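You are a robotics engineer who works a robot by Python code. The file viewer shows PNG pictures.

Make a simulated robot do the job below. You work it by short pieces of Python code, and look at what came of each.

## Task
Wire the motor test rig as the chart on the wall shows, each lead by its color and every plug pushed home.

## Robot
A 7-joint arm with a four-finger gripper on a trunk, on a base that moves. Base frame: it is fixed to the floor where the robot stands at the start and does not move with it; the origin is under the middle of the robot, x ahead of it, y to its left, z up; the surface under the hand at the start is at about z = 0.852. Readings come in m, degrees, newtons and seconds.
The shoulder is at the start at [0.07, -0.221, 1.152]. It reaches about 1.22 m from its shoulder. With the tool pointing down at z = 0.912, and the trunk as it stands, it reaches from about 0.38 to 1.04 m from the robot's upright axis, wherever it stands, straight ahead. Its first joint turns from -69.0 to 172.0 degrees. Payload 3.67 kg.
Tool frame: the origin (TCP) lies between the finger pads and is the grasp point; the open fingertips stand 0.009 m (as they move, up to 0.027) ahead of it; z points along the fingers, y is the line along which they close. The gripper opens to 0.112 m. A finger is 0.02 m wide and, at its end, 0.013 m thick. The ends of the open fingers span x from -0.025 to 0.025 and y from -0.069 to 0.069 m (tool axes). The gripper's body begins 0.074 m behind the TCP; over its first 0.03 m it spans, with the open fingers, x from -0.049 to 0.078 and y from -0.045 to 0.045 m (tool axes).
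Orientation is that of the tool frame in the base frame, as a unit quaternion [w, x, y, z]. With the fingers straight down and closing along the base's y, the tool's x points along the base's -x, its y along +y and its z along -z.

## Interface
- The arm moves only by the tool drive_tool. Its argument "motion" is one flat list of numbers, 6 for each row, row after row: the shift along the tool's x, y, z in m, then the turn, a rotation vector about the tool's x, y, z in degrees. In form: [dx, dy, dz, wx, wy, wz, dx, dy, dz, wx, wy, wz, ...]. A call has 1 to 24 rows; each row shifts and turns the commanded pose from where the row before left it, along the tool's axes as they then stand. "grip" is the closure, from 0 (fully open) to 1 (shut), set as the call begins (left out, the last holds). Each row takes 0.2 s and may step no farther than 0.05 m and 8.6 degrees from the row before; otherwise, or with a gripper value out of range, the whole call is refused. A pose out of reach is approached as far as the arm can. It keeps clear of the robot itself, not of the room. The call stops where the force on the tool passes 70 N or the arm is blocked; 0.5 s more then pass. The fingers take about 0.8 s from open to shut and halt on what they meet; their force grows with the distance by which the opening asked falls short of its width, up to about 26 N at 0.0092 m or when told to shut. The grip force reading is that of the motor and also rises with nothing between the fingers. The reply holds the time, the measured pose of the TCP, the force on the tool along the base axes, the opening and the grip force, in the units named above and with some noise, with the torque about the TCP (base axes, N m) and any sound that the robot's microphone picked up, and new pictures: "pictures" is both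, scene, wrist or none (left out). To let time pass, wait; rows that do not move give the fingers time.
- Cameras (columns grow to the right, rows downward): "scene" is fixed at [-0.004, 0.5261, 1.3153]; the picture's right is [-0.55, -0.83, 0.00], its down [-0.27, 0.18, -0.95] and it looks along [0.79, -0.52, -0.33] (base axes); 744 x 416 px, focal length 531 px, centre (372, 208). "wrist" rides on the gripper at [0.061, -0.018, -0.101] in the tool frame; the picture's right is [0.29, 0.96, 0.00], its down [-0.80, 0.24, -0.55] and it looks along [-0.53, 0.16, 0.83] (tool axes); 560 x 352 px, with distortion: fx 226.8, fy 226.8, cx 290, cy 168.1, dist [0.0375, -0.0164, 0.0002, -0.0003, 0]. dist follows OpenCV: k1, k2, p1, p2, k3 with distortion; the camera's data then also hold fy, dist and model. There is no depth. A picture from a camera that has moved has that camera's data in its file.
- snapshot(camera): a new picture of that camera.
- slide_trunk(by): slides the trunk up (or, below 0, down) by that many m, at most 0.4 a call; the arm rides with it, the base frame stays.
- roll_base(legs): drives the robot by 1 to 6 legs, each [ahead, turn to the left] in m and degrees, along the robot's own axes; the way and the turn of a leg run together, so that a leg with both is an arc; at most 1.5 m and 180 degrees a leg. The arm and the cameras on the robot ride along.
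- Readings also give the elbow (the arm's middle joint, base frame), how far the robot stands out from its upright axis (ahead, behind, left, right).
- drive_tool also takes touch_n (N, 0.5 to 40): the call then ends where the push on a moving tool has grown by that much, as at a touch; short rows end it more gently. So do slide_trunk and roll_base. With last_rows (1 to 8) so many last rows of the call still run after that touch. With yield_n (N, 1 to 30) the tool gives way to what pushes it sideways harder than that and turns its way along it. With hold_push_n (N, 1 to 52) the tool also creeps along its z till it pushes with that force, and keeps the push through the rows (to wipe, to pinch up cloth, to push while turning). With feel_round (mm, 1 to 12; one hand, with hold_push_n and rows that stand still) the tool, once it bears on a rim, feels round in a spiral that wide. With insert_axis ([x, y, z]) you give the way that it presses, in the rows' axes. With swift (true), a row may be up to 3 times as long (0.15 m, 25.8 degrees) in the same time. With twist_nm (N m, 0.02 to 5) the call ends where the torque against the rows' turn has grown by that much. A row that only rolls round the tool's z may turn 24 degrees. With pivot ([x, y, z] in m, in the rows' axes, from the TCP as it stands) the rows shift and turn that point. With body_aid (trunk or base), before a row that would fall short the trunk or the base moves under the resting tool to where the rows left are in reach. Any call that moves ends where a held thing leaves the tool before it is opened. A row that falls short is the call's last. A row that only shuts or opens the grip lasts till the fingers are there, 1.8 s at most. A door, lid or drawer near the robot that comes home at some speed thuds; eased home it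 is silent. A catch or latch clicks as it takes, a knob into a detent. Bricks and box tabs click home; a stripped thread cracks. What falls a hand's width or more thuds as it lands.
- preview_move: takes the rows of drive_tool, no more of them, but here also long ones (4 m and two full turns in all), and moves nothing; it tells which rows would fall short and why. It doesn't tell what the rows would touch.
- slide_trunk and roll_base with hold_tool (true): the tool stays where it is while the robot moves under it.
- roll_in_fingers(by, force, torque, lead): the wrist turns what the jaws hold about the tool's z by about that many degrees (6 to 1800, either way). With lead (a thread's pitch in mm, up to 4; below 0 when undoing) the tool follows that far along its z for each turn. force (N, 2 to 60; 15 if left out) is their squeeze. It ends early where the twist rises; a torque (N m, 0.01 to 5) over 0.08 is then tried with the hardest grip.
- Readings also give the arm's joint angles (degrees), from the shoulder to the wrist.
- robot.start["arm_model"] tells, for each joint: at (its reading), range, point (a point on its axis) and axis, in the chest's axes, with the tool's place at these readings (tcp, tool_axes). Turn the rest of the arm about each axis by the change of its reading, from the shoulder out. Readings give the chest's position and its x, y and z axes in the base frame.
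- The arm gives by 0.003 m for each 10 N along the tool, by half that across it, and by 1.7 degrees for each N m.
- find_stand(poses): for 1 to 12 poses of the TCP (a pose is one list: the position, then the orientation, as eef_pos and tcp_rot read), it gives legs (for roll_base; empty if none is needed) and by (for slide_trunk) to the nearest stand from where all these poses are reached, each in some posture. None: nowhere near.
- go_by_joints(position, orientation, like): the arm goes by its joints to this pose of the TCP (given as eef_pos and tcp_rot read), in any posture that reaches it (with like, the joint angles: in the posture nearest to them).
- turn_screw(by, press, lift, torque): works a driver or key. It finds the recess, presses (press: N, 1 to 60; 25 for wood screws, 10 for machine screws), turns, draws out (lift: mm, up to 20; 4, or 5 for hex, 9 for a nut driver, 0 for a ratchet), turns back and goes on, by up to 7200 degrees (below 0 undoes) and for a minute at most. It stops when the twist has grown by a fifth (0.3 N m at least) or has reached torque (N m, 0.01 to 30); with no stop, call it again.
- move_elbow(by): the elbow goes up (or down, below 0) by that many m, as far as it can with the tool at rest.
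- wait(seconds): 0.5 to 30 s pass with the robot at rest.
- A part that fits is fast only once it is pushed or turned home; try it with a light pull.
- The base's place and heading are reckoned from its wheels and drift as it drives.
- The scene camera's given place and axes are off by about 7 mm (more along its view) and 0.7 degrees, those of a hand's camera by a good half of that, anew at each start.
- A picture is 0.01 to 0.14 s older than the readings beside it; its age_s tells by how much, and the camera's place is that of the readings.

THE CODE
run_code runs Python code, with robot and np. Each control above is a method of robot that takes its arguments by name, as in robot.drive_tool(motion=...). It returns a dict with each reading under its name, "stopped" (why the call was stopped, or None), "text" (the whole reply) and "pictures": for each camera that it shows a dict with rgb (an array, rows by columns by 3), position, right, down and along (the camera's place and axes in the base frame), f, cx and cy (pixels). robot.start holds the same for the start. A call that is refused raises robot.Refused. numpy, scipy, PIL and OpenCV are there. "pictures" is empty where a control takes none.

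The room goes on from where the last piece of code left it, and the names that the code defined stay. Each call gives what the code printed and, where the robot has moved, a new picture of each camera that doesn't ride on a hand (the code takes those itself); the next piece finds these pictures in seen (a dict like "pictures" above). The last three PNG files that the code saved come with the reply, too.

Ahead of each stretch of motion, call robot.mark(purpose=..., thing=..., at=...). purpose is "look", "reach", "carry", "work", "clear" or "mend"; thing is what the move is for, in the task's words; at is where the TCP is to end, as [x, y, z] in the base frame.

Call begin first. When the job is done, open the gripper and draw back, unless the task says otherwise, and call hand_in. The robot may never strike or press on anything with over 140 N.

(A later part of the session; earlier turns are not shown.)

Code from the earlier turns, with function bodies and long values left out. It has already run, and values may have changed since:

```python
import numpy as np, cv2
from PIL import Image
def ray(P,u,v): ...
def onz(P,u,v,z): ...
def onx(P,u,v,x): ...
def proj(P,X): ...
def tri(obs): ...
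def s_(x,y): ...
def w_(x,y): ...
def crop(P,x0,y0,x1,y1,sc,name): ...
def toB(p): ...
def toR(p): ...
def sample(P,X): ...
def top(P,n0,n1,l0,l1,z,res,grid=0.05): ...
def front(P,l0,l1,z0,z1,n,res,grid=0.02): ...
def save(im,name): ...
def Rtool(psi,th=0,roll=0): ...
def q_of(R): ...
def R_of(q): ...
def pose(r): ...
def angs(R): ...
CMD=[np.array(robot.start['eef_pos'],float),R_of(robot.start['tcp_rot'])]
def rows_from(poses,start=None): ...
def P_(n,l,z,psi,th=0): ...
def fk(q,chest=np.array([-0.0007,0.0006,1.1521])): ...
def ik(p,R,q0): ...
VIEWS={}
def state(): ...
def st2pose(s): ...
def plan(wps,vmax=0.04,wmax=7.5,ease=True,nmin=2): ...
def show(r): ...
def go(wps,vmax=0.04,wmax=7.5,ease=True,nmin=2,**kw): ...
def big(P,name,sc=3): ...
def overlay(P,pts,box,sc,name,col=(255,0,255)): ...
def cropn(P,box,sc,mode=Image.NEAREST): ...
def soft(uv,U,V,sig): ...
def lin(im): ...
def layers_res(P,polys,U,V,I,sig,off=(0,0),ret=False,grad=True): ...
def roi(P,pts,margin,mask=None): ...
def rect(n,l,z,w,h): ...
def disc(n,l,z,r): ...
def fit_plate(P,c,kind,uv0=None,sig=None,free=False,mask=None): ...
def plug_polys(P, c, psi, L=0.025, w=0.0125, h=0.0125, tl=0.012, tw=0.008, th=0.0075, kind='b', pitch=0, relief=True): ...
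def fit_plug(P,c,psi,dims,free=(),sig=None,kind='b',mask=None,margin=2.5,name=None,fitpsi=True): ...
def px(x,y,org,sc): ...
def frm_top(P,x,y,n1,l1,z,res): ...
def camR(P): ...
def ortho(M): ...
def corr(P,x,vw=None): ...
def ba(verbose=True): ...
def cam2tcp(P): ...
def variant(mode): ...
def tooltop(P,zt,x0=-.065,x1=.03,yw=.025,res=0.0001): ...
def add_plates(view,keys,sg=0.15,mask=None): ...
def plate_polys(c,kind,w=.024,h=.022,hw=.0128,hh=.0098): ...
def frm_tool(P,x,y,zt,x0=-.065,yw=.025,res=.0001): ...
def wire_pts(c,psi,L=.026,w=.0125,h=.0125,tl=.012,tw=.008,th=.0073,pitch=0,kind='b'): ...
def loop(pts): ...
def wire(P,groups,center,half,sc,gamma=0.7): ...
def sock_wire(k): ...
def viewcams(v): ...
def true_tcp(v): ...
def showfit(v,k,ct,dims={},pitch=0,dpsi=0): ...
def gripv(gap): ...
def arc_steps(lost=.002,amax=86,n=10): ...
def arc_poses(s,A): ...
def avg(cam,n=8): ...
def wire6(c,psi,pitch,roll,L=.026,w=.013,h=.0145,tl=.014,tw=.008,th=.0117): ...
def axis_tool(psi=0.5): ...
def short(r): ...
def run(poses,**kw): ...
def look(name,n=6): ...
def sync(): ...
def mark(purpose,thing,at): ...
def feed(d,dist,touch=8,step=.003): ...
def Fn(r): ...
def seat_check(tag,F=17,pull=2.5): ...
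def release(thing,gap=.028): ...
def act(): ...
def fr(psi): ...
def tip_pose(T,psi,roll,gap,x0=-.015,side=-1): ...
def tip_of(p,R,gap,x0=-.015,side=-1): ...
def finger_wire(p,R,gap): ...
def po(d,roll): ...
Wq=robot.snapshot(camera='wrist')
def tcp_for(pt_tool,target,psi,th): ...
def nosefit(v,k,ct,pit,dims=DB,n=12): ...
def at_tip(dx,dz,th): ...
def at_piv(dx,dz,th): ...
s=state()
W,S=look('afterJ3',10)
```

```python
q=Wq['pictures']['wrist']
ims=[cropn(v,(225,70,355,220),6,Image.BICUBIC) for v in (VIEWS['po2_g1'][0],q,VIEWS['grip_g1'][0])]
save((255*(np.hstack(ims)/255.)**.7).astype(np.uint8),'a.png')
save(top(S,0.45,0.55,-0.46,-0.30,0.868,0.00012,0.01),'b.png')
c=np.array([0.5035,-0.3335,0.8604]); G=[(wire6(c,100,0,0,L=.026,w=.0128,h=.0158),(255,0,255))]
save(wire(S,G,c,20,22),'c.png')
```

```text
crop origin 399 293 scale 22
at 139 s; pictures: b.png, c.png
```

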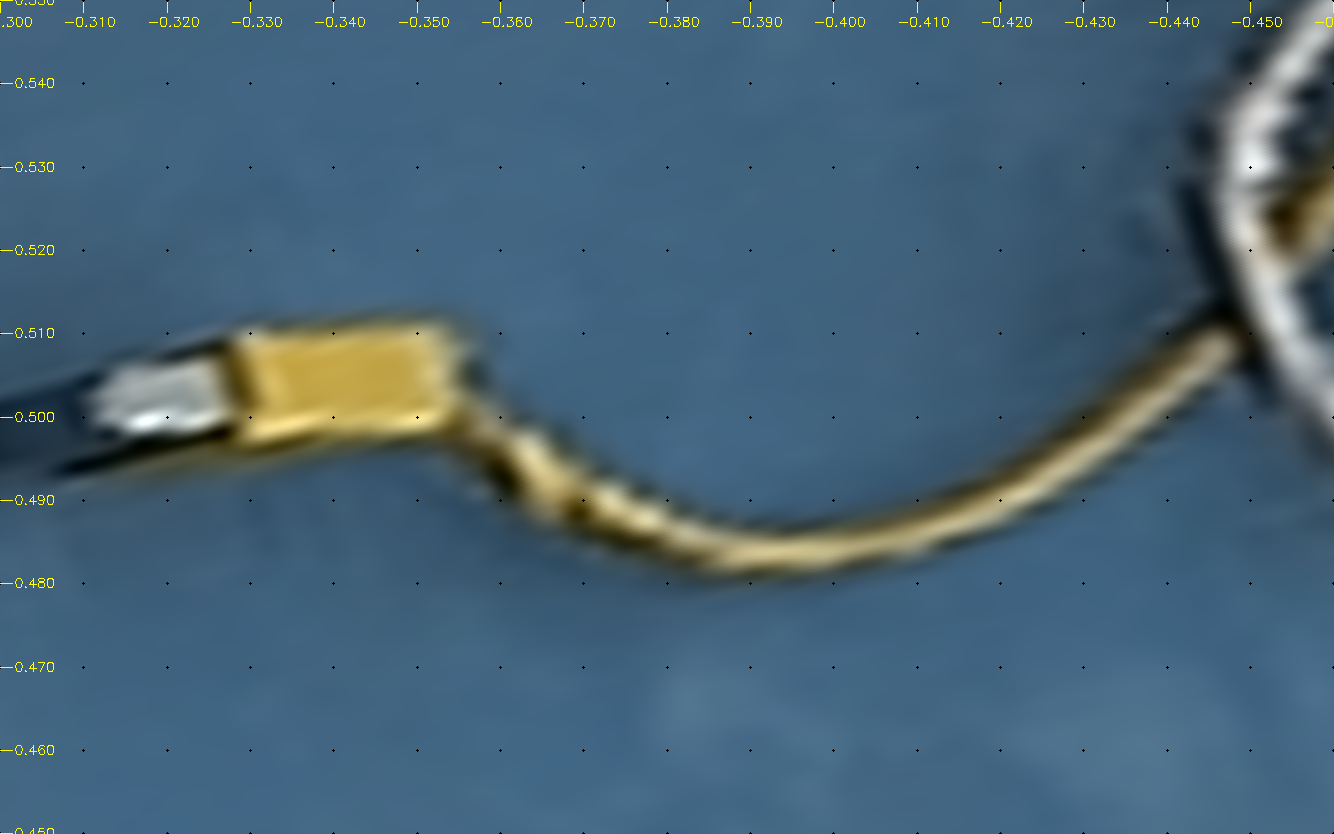

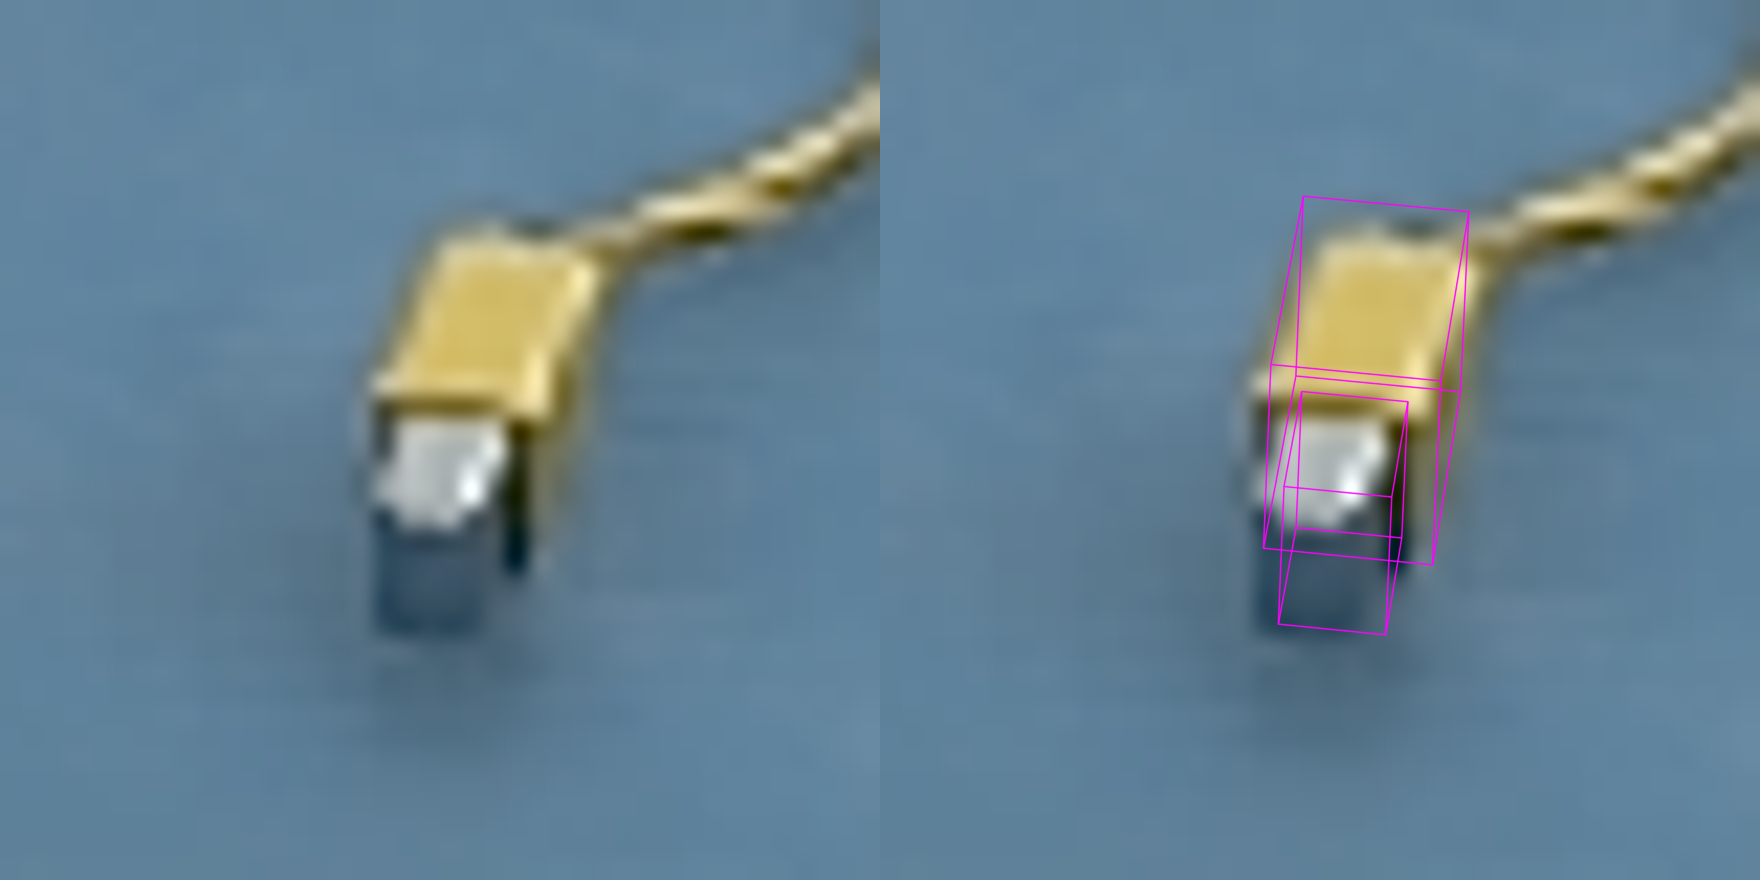

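```python
ims=[cropn(v,(225,70,355,220),4,Image.BICUBIC) for v in (VIEWS['po2_g1'][0],q,VIEWS['grip_g1'][0])]
save((255*(np.hstack(ims)/255.)**.7).astype(np.uint8),'d.png')
```

```text
at 139 s; pictures: d.png
```

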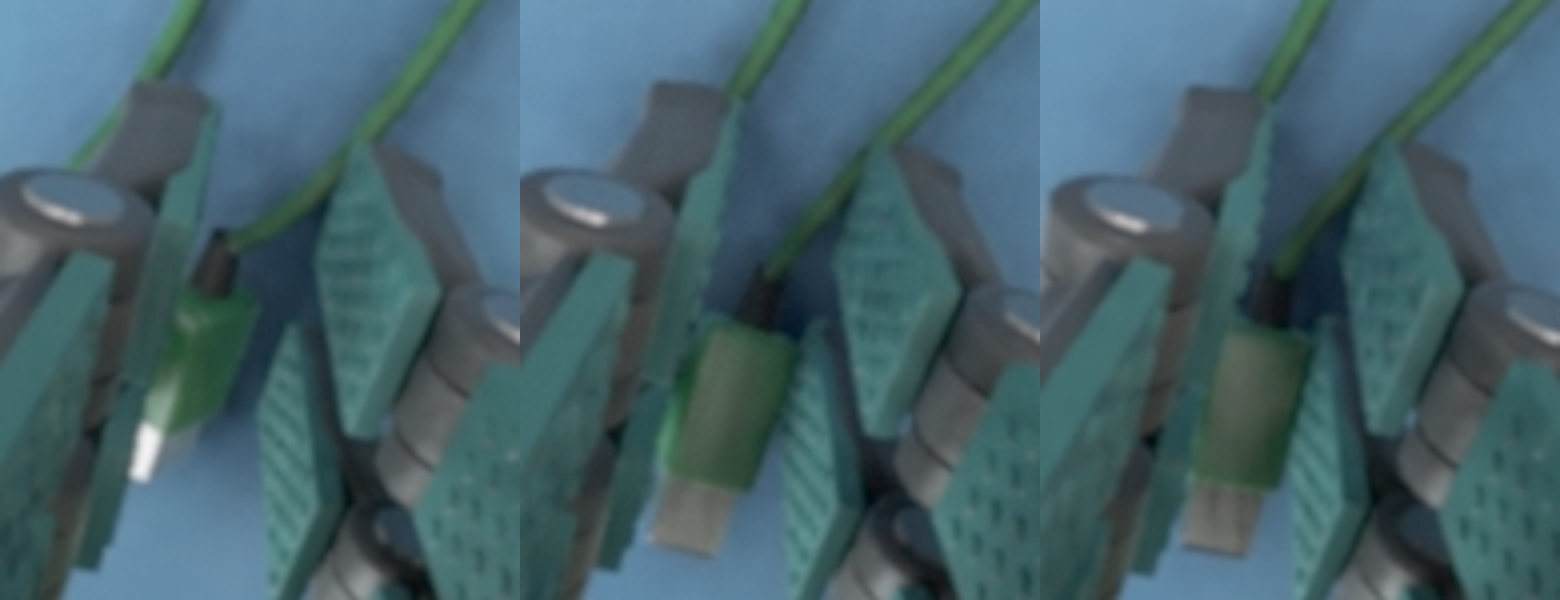

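```python
PSI=94; f,rt=fr(PSI); GAP=0.028; RO=-10
T0=np.array([0.5035,-0.3295,0])-0.018*f+0.0003*rt; T0[2]=0.8765
pT,RT=tip_pose(T0,PSI,RO,GAP); sT=np.r_[toR(pT),PSI,0,RO]; print(sT)
mark('reach','yellow plug',sT[:3]+[0,0,-.008])
go([[0.665,-0.395,0.953,18,0,0],[0.56,-0.372,0.945,62,0,-4],sT+[0.008,0,0.016,-6,0,1],sT],vmax=0.035,wmax=8)
W,S=look('po0_y1')
p,R=W['tcp']; print('tip',tip_of(p,R,GAP),'want',T0)
c=np.array([0.5035,-0.3295,0.8604])
G=[(wire6(c,94,0,0,L=.026,w=.0128,h=.0158),(255,0,255)),(finger_wire(p,R,W['gap']),(255,255,0))]
save(wire(W,G,T0,50,9),'a.png'); save(top(W,0.47,0.54,-0.41,-0.30,0.868,0.0001,0.01),'b.png')
```

```text
[  0.4877  -0.3637   0.9004  94.       0.     -10.    ]
[]
t 142.2 rig [ 0.4861 -0.3656  0.8998] ang [94.18  0.05 -9.81] F [0.2 0.2 0.1] T [0.01 0.06 0.03] gap 0.0279 0.0 stop None
cam-read mm [-0.7  0.4  0.2] cmd [  0.4877  -0.3637   0.9004  94.      -0.     -10.    ]
tip [ 0.5033 -0.3492  0.8759] want [ 0.5051 -0.3474  0.8765]
crop origin 204 104 scale 9
at 142 s; pictures: scene, a.png, b.png
```

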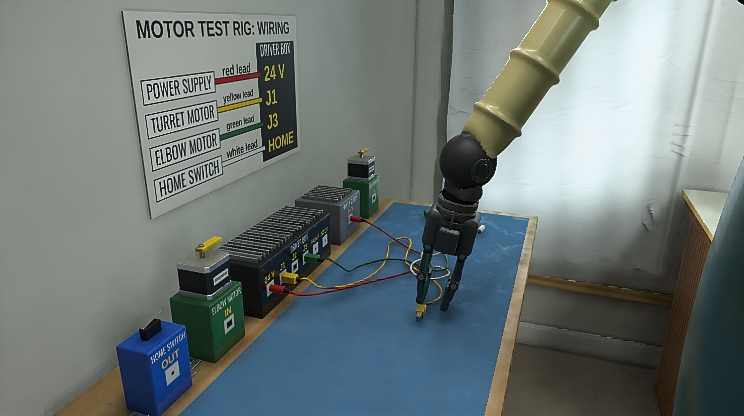

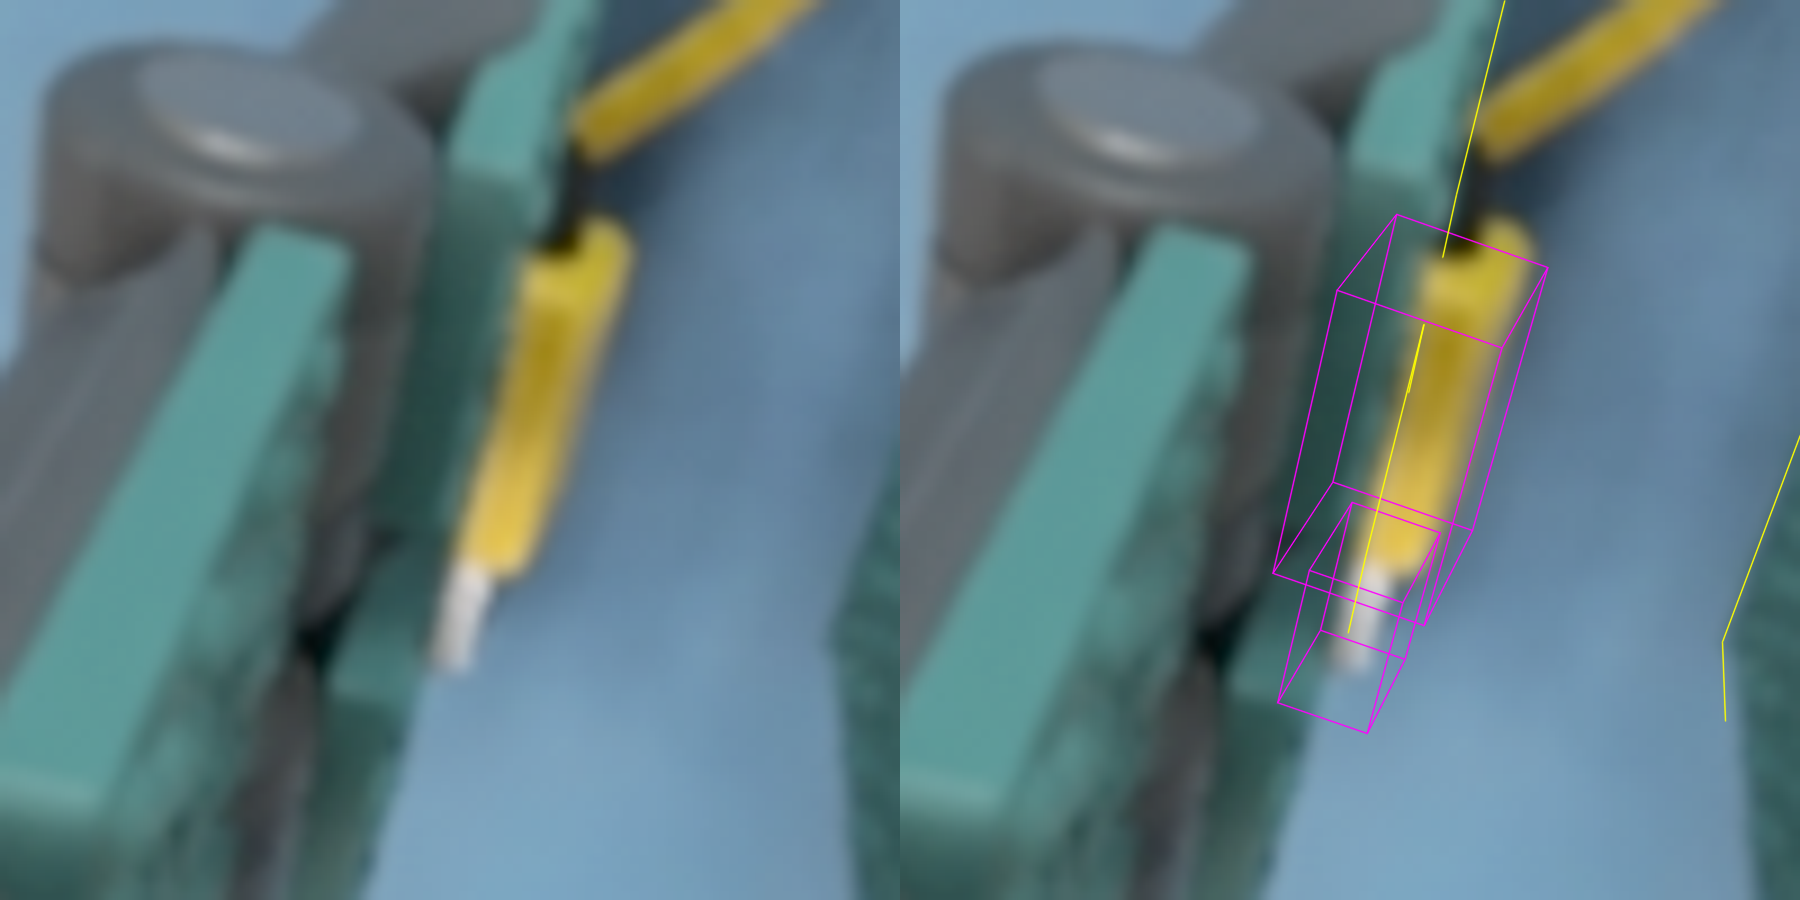

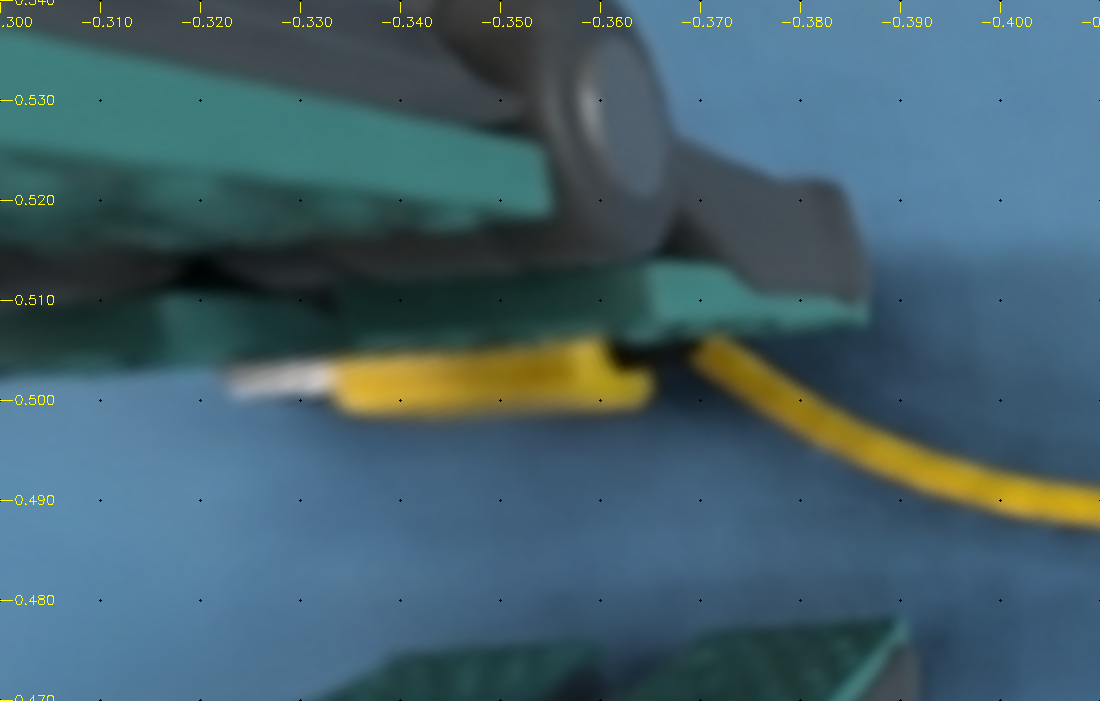

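```python
s=state(); d=np.array([0.0037,-0.0008,0])
r=run([st2pose(s+np.r_[d*k+[0,0,-z],0,0,0]) for k,z in ((.7,.002),(1,.0045),(1,.0065),(1,.008),(1,.0095),(1,.011))],touch_n=2.5)
W,S=look('po1_y1',4)
p,R=W['tcp']; print('tip',tip_of(p,R,GAP))
c=np.array([0.5051,-0.3325,0.8604])
G=[(wire6(c,94,0,0,L=.026,w=.0128,h=.0158),(255,0,255)),(finger_wire(p,R,W['gap']),(255,255,0))]
save(wire(W,G,T0,50,9),'a.png'); save(wire(S,G,T0,22,20),'b.png')
```

```text
["stopped in row 6: the force on the tool changed by as much as was asked; the commanded pose now lies on the row's line, as far along as the tool got"]
t 143.9 rig [ 0.4884 -0.3644  0.8919] ang [94.03  0.07 -9.81] F [ 0.2 -0.7  1. ] T [-0.    0.01 -0.02] gap 0.0279 0.0 stop stopped in row 6: the force on the tool changed by as much as was asked; the commanded pose now lies on the row's line, as far along as the tool got
cam-read mm [ 0.3 -1.2  0.7] cmd [ 0.4884 -0.3644  0.8919 94.0278  0.0667 -9.8107]
tip [ 0.5057 -0.3481  0.868 ]
crop origin 205 110 scale 9
crop origin 399 278 scale 20
at 144 s; pictures: scene, a.png, b.png
```

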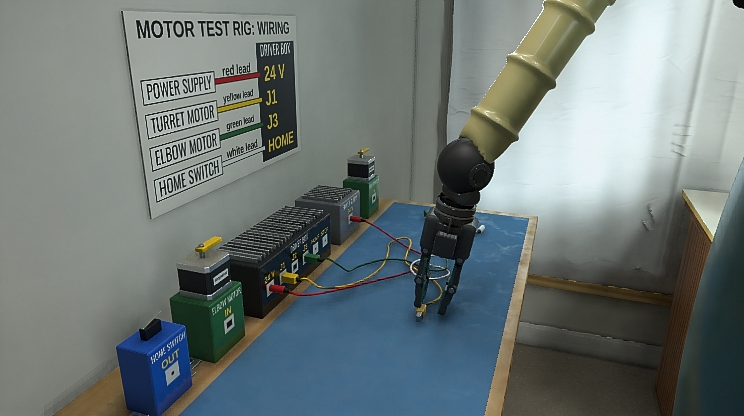

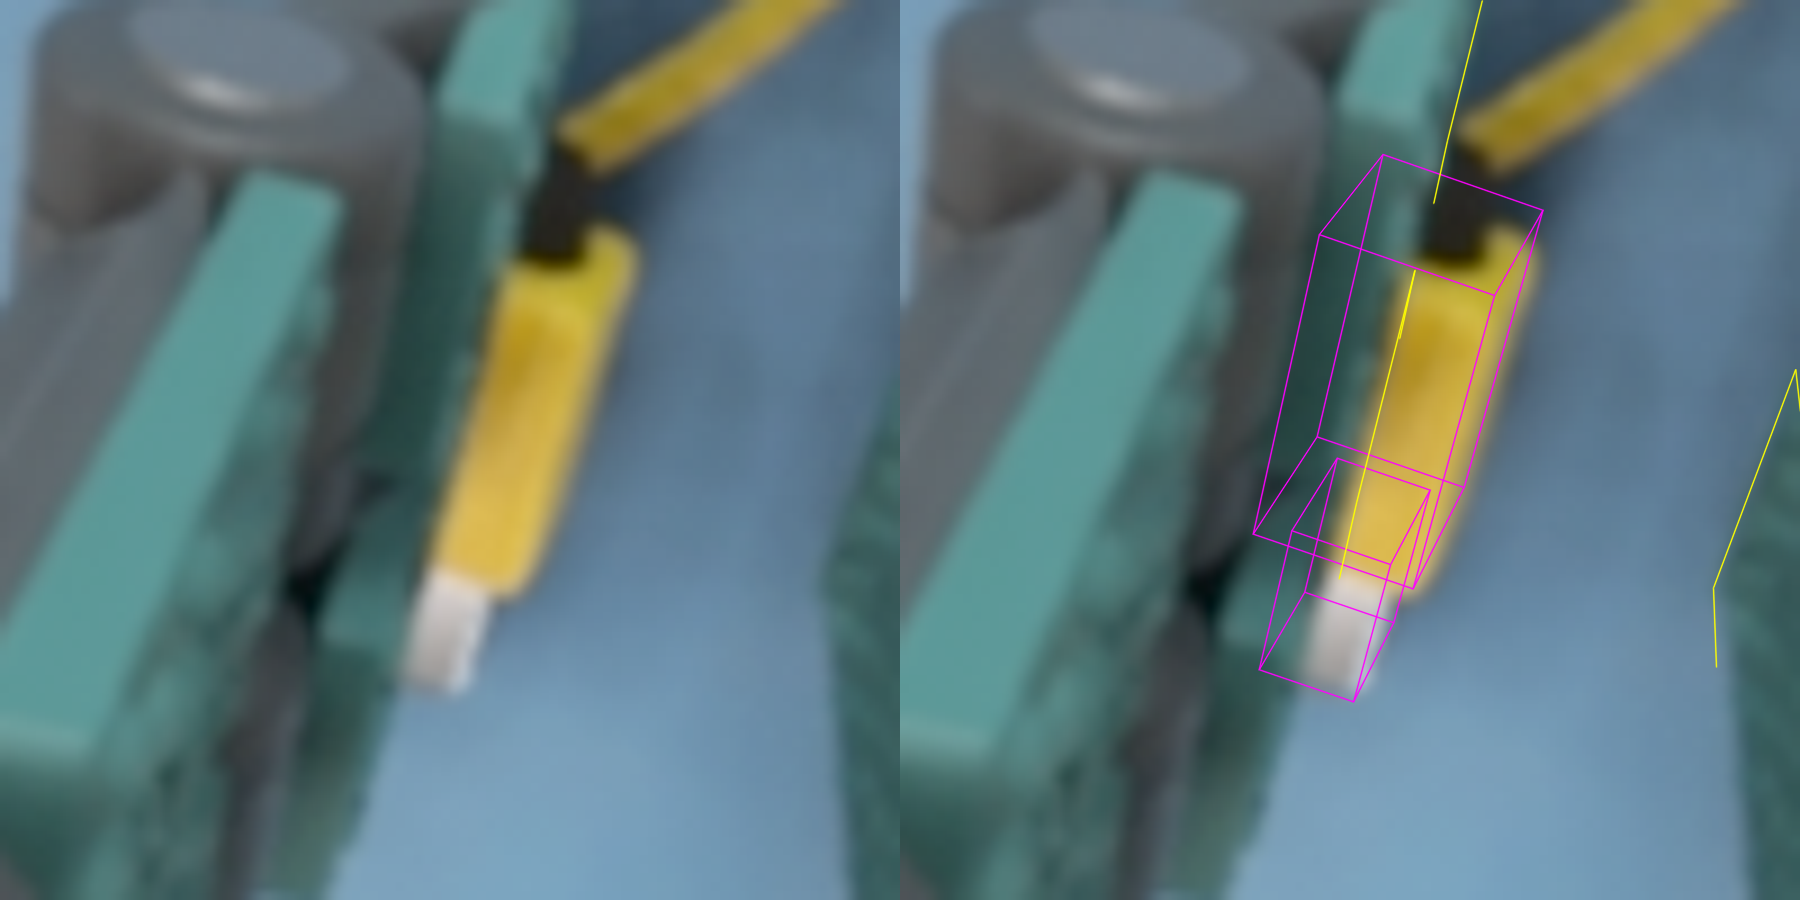

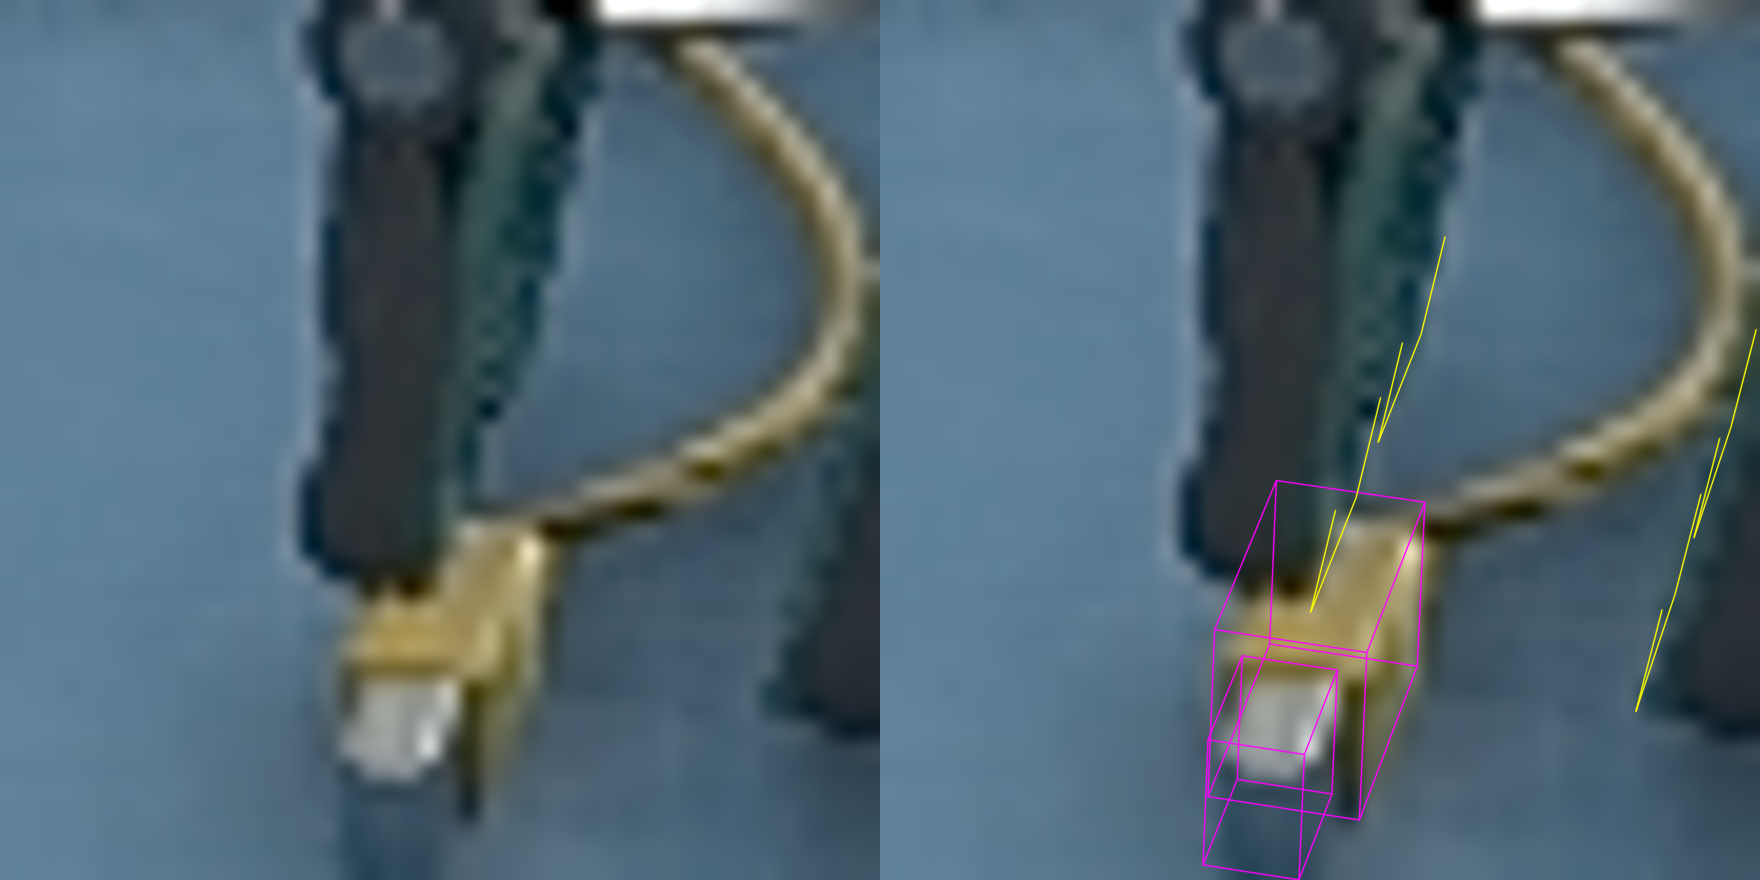

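```python
def tip_pose(T,psi,roll,gap,th=0,x0=-.015,side=-1):
    R=Rtool(psi,th,roll); return toB(T)-R@np.array([x0,side*gap/2,0.0267]),R
def roll_flat(thing,tag,PSI,GAP,RO,close=True):
    sync(); C0=tip_of(CMD[0],CMD[1],GAP); f,rt=fr(PSI); pics=[]
    po=lambda d,ro,gap,th=0: tip_pose(C0+rt*d[0]/1000+[0,0,d[1]/1000],PSI,ro,gap,th)
    mark('work','roll the '+thing+' flat',toR(po((20.6,-12),0,.0195,3)[0]))
    r=run([po(d,RO,GAP) for d in [(0,-1.4),(3.7,-.7),(7,-.5),(10.3,-1),(13.3,-2.4),(15.4,-4.3)]])
    pics.append(robot.snapshot(camera='wrist')['pictures']['wrist']); pics2=[robot.snapshot(camera='scene')['pictures']['scene']]
    if np.linalg.norm(r['ft_force'])<14:
        r=run([po(d,ro,.0195,th) for d,ro,th in [((16.5,-5.4),RO*.9,0),((18.3,-7.2),RO*.7,0),((19.6,-9.4),RO*.45,.5),((20.3,-11.2),RO*.2,2),((20.3,-11.8),0,3)]],grip=gripv(.0195))
        pics.append(robot.snapshot(camera='wrist')['pictures']['wrist']); pics2.append(robot.snapshot(camera='scene')['pictures']['scene'])
        if close and np.linalg.norm(r['ft_force'])<5:
            mark('reach',thing,state()[:3]); r=run([tuple(CMD)],grip=1.0)
    W,S=look('grip_'+tag,4); pics.append(W); pics2.append(S)
    save((255*(np.hstack([cropn(v,(220,70,365,220),4,Image.BICUBIC) for v in pics])/255.)**.7).astype(np.uint8),'d.png')
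    u,v=proj(S,toB(C0))[0].astype(int); save(np.hstack([cropn(q,(u-24,v-22,u+24,v+22),12,Image.BICUBIC) for q in pics2]),'e.png')
roll_flat('yellow plug','y1',94,GAP,RO)
```

```text
[]
t 145.4 rig [ 0.5049 -0.3634  0.8891] ang [94.02  0.17 -9.76] F [ 0.1 -0.7 -0.2] T [-0.01  0.01  0.01] gap 0.0279 0.1 stop None
[]
t 146.8 rig [ 0.5168 -0.3636  0.8845] ang [94.33  3.13  0.04] F [ 0.4 -1.2  2.7] T [-0.05  0.02  0.  ] gap 0.0188 0.0 stop None
['mean force: [-0.61, 0.25, 1.53]']
t 147.9 rig [ 0.5166 -0.3638  0.8844] ang [94.23  3.08  0.14] F [-2.6  0.6  3.3] T [ 0.01  0.11 -0.01] gap 0.013 26.1 stop None
cam-read mm [ 2.1 -0.8 -0.4] cmd [ 0.5173 -0.3637  0.8821 94.      3.     -0.    ]
at 148 s; pictures: scene, d.png, e.png
```

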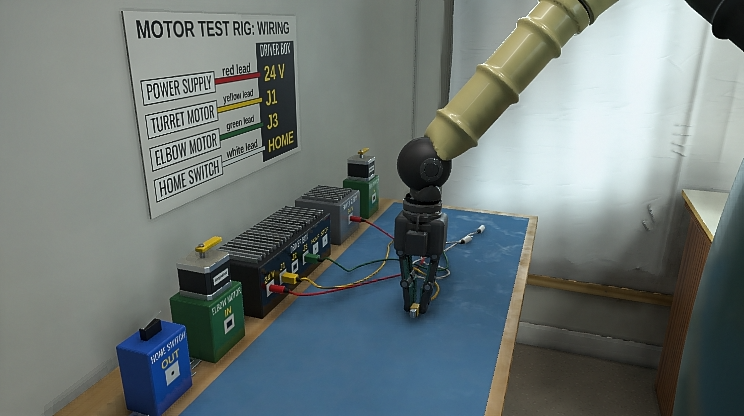

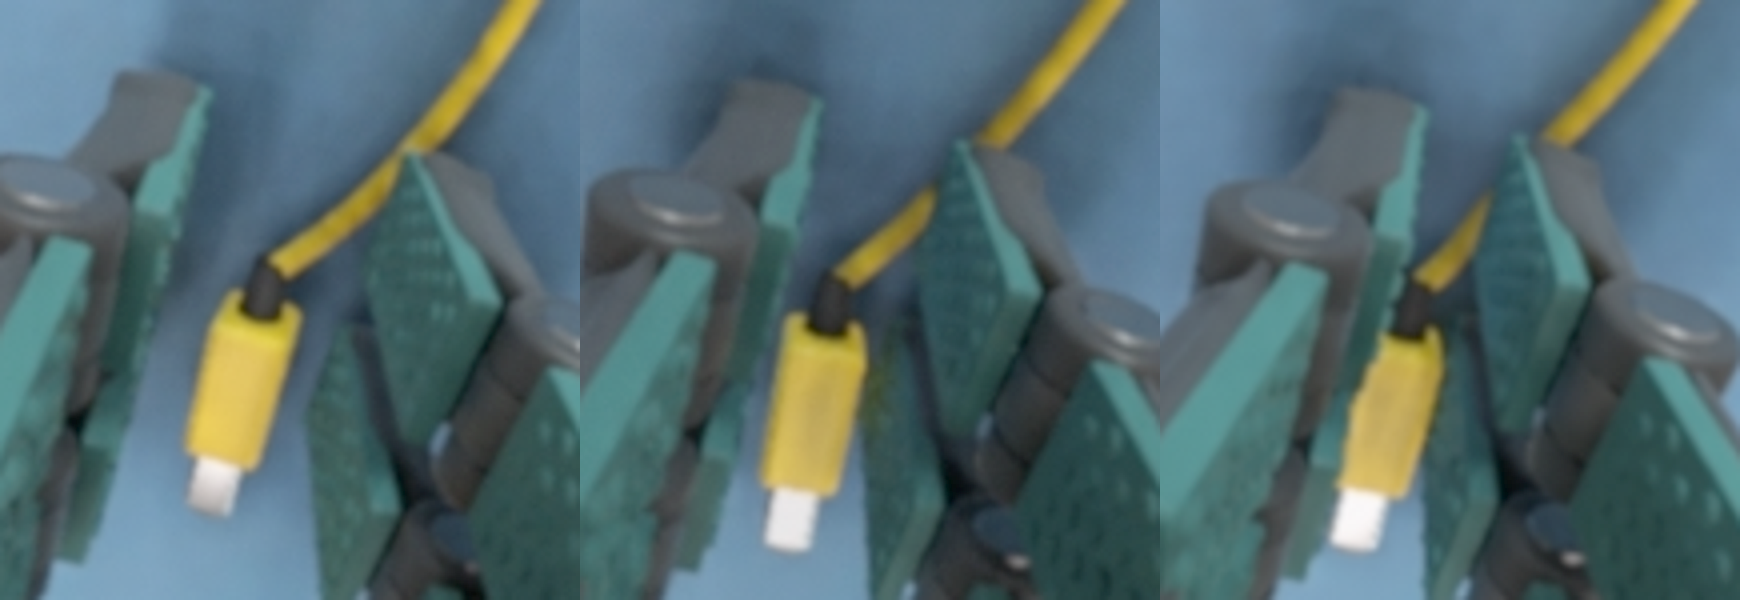

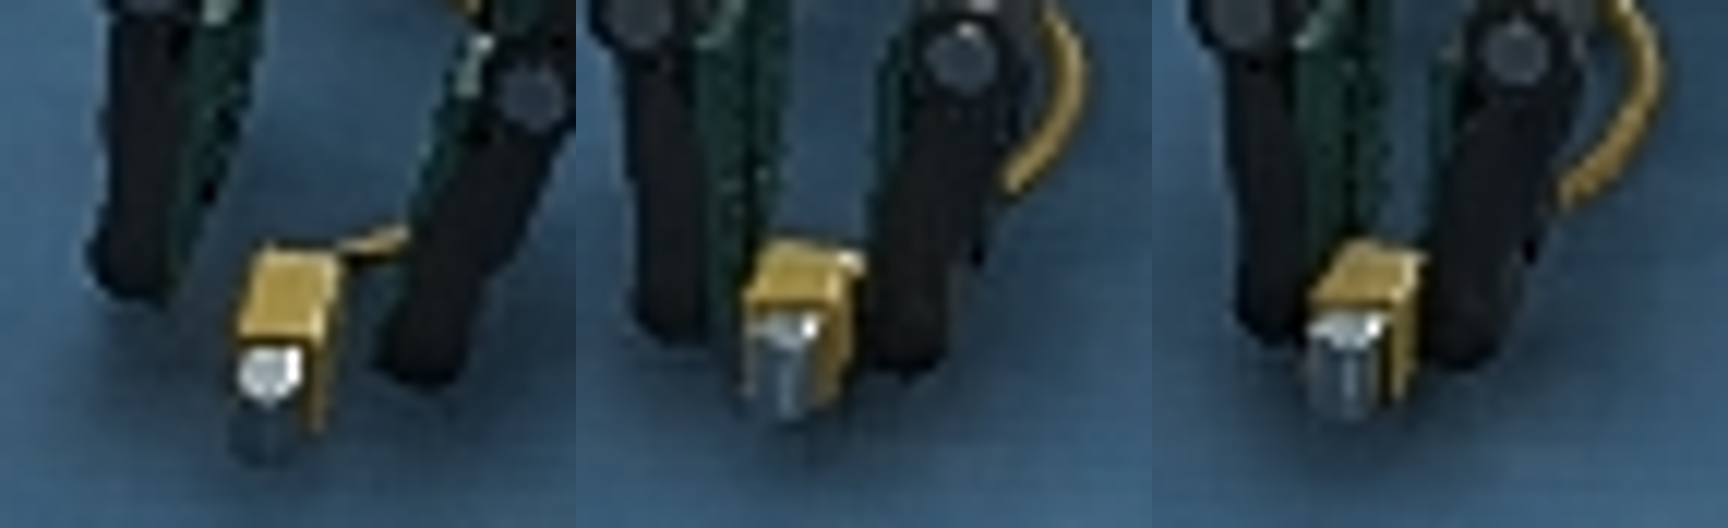

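```python
sync(); s=state(); rearT=np.array([0.0,0,0.0235]); rear0=toR(CMD[0]+CMD[1]@rearT)
mark('mend','roll the yellow plug flat',s[:3]+[-.02,0,.012])
at=lambda psi,th,dz: st2pose(np.r_[tcp_for(rearT,rear0+[0,0,dz],psi,th),psi,th,0])
run([at(99,1,.0035),at(106,0,.004),at(113,0,.004),at(118,0,.0035)])
PSI=118; f,rt=fr(PSI); s=state()
T0=rear0+0.0155*f+0.0004*rt; T0[2]=0.8745
pT,RT=tip_pose(T0,PSI,RO,GAP); sT=np.r_[toR(pT),PSI,0,RO]
run([st2pose(s+[0,0,.001,0,0,0]),st2pose(s+[0,0,.009,0,0,-1]),st2pose(np.r_[(s[:2]*.55+sT[:2]*.45),sT[2]+.001,PSI,0,-5]),st2pose(sT)],grip=gripv(GAP))
W,S=look('po0b_y1',4)
p,R=W['tcp']; print('tip',tip_of(p,R,GAP),'want',T0)
c=T0+0.017*f; c[2]=0.8604
G=[(wire6(c,PSI,0,0,L=.026,w=.0128,h=.0158),(255,0,255)),(finger_wire(p,R,W['gap']),(255,255,0))]
save(wire(W,G,T0-.01*f,64,7),'a.png'); save(wire(S,G,T0,22,20),'b.png'); print(c)
```

```text
[]
t 149.1 rig [ 0.5178 -0.3644  0.885 ] ang [118.19  -0.11  -0.02] F [-0.1  1.  -0.4] T [ 0.02 -0.01  0.  ] gap 0.013 26.2 stop None
[]
t 151.4 rig [ 0.5011 -0.3715  0.8965] ang [118.21  -0.08 -10.25] F [-0.9  0.2 -0.1] T [-0.01 -0.02 -0.01] gap 0.0281 0.0 stop None
cam-read mm [-0.6 -0.9  0.9] cmd [  0.5003  -0.3706   0.8984 118.       0.     -10.    ]
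tip [ 0.5104 -0.3495  0.8727] want [ 0.5096 -0.3487  0.8745]
crop origin 197 78 scale 7
crop origin 397 279 scale 20
[ 0.5016 -0.3337  0.8604]
at 151 s; pictures: scene, a.png, b.png
```

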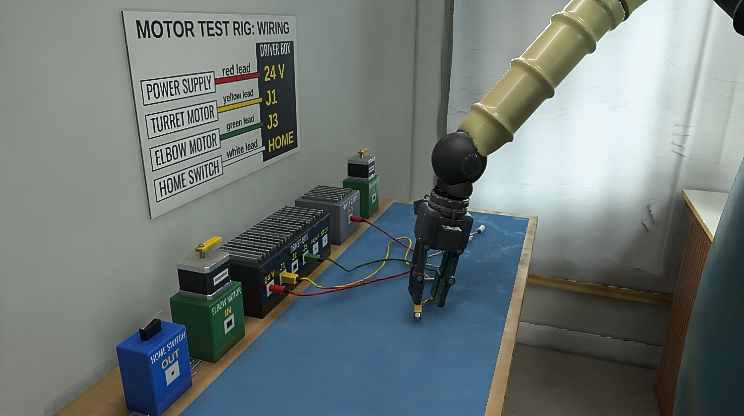

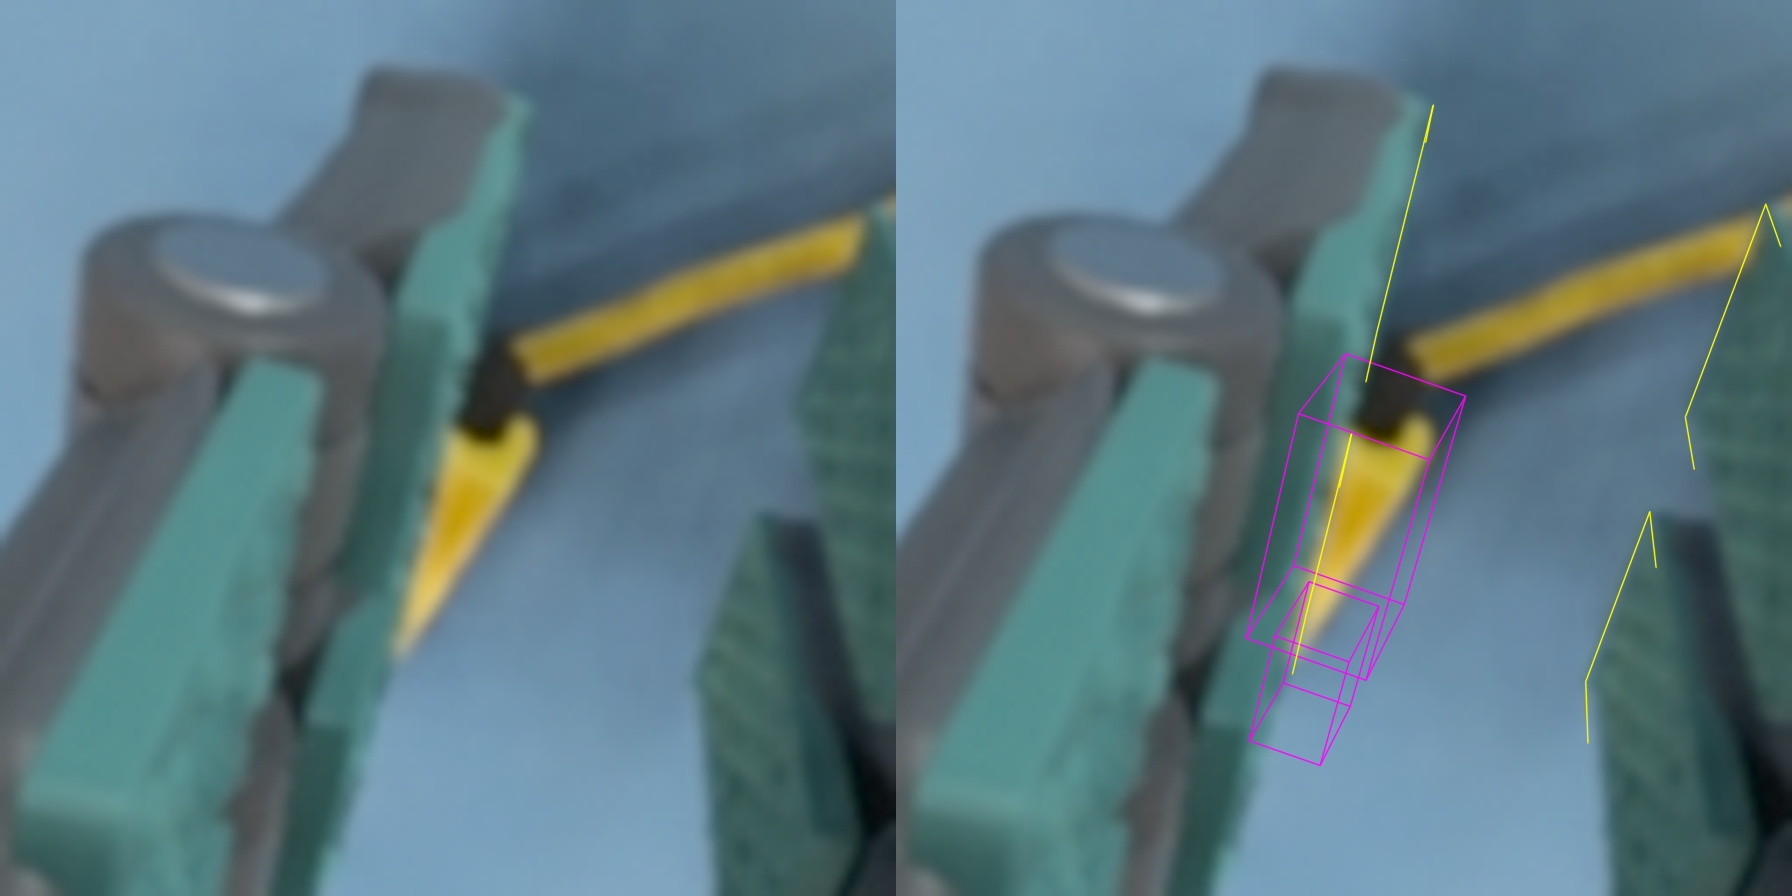

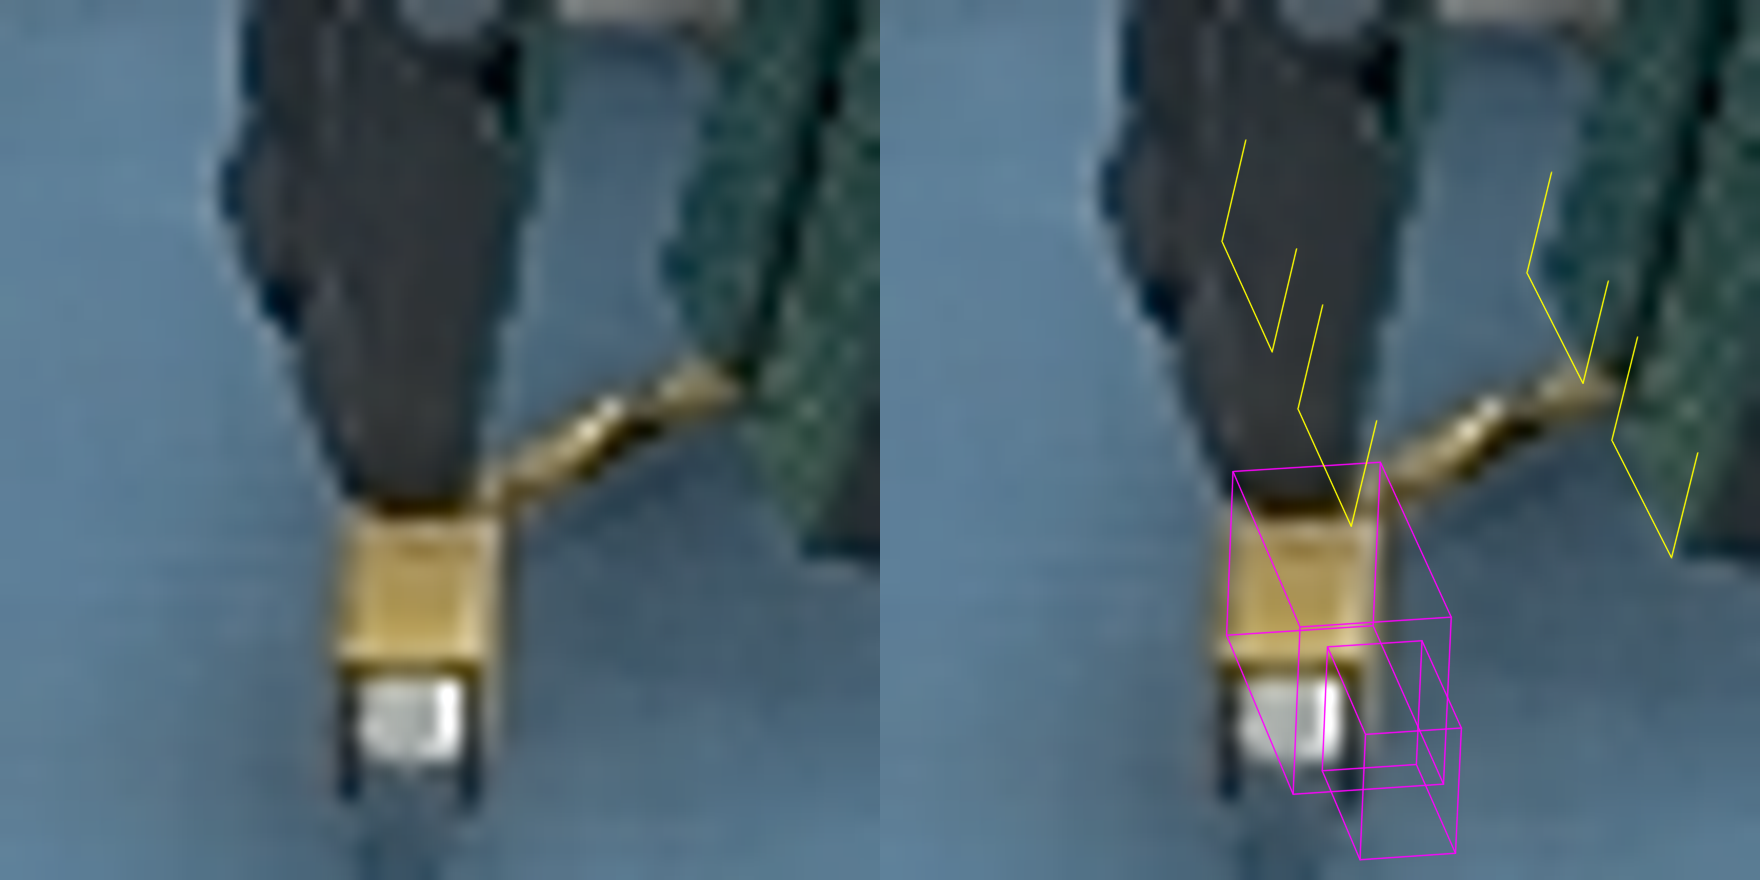

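```python
c=np.array([0.5085,-0.3300,0.8604])
G=[(wire6(c,103,0,0,L=.026,w=.0128,h=.0158),(255,0,255))]
save(wire(W,G,T0,40,11),'a.png'); save(wire(S,G,c,18,24),'b.png'); save(top(W,0.46,0.54,-0.42,-0.30,0.862,0.0001,0.01),'c.png')
```

```text
crop origin 217 115 scale 11
crop origin 398 296 scale 24
at 151 s; pictures: a.png, b.png, c.png
```

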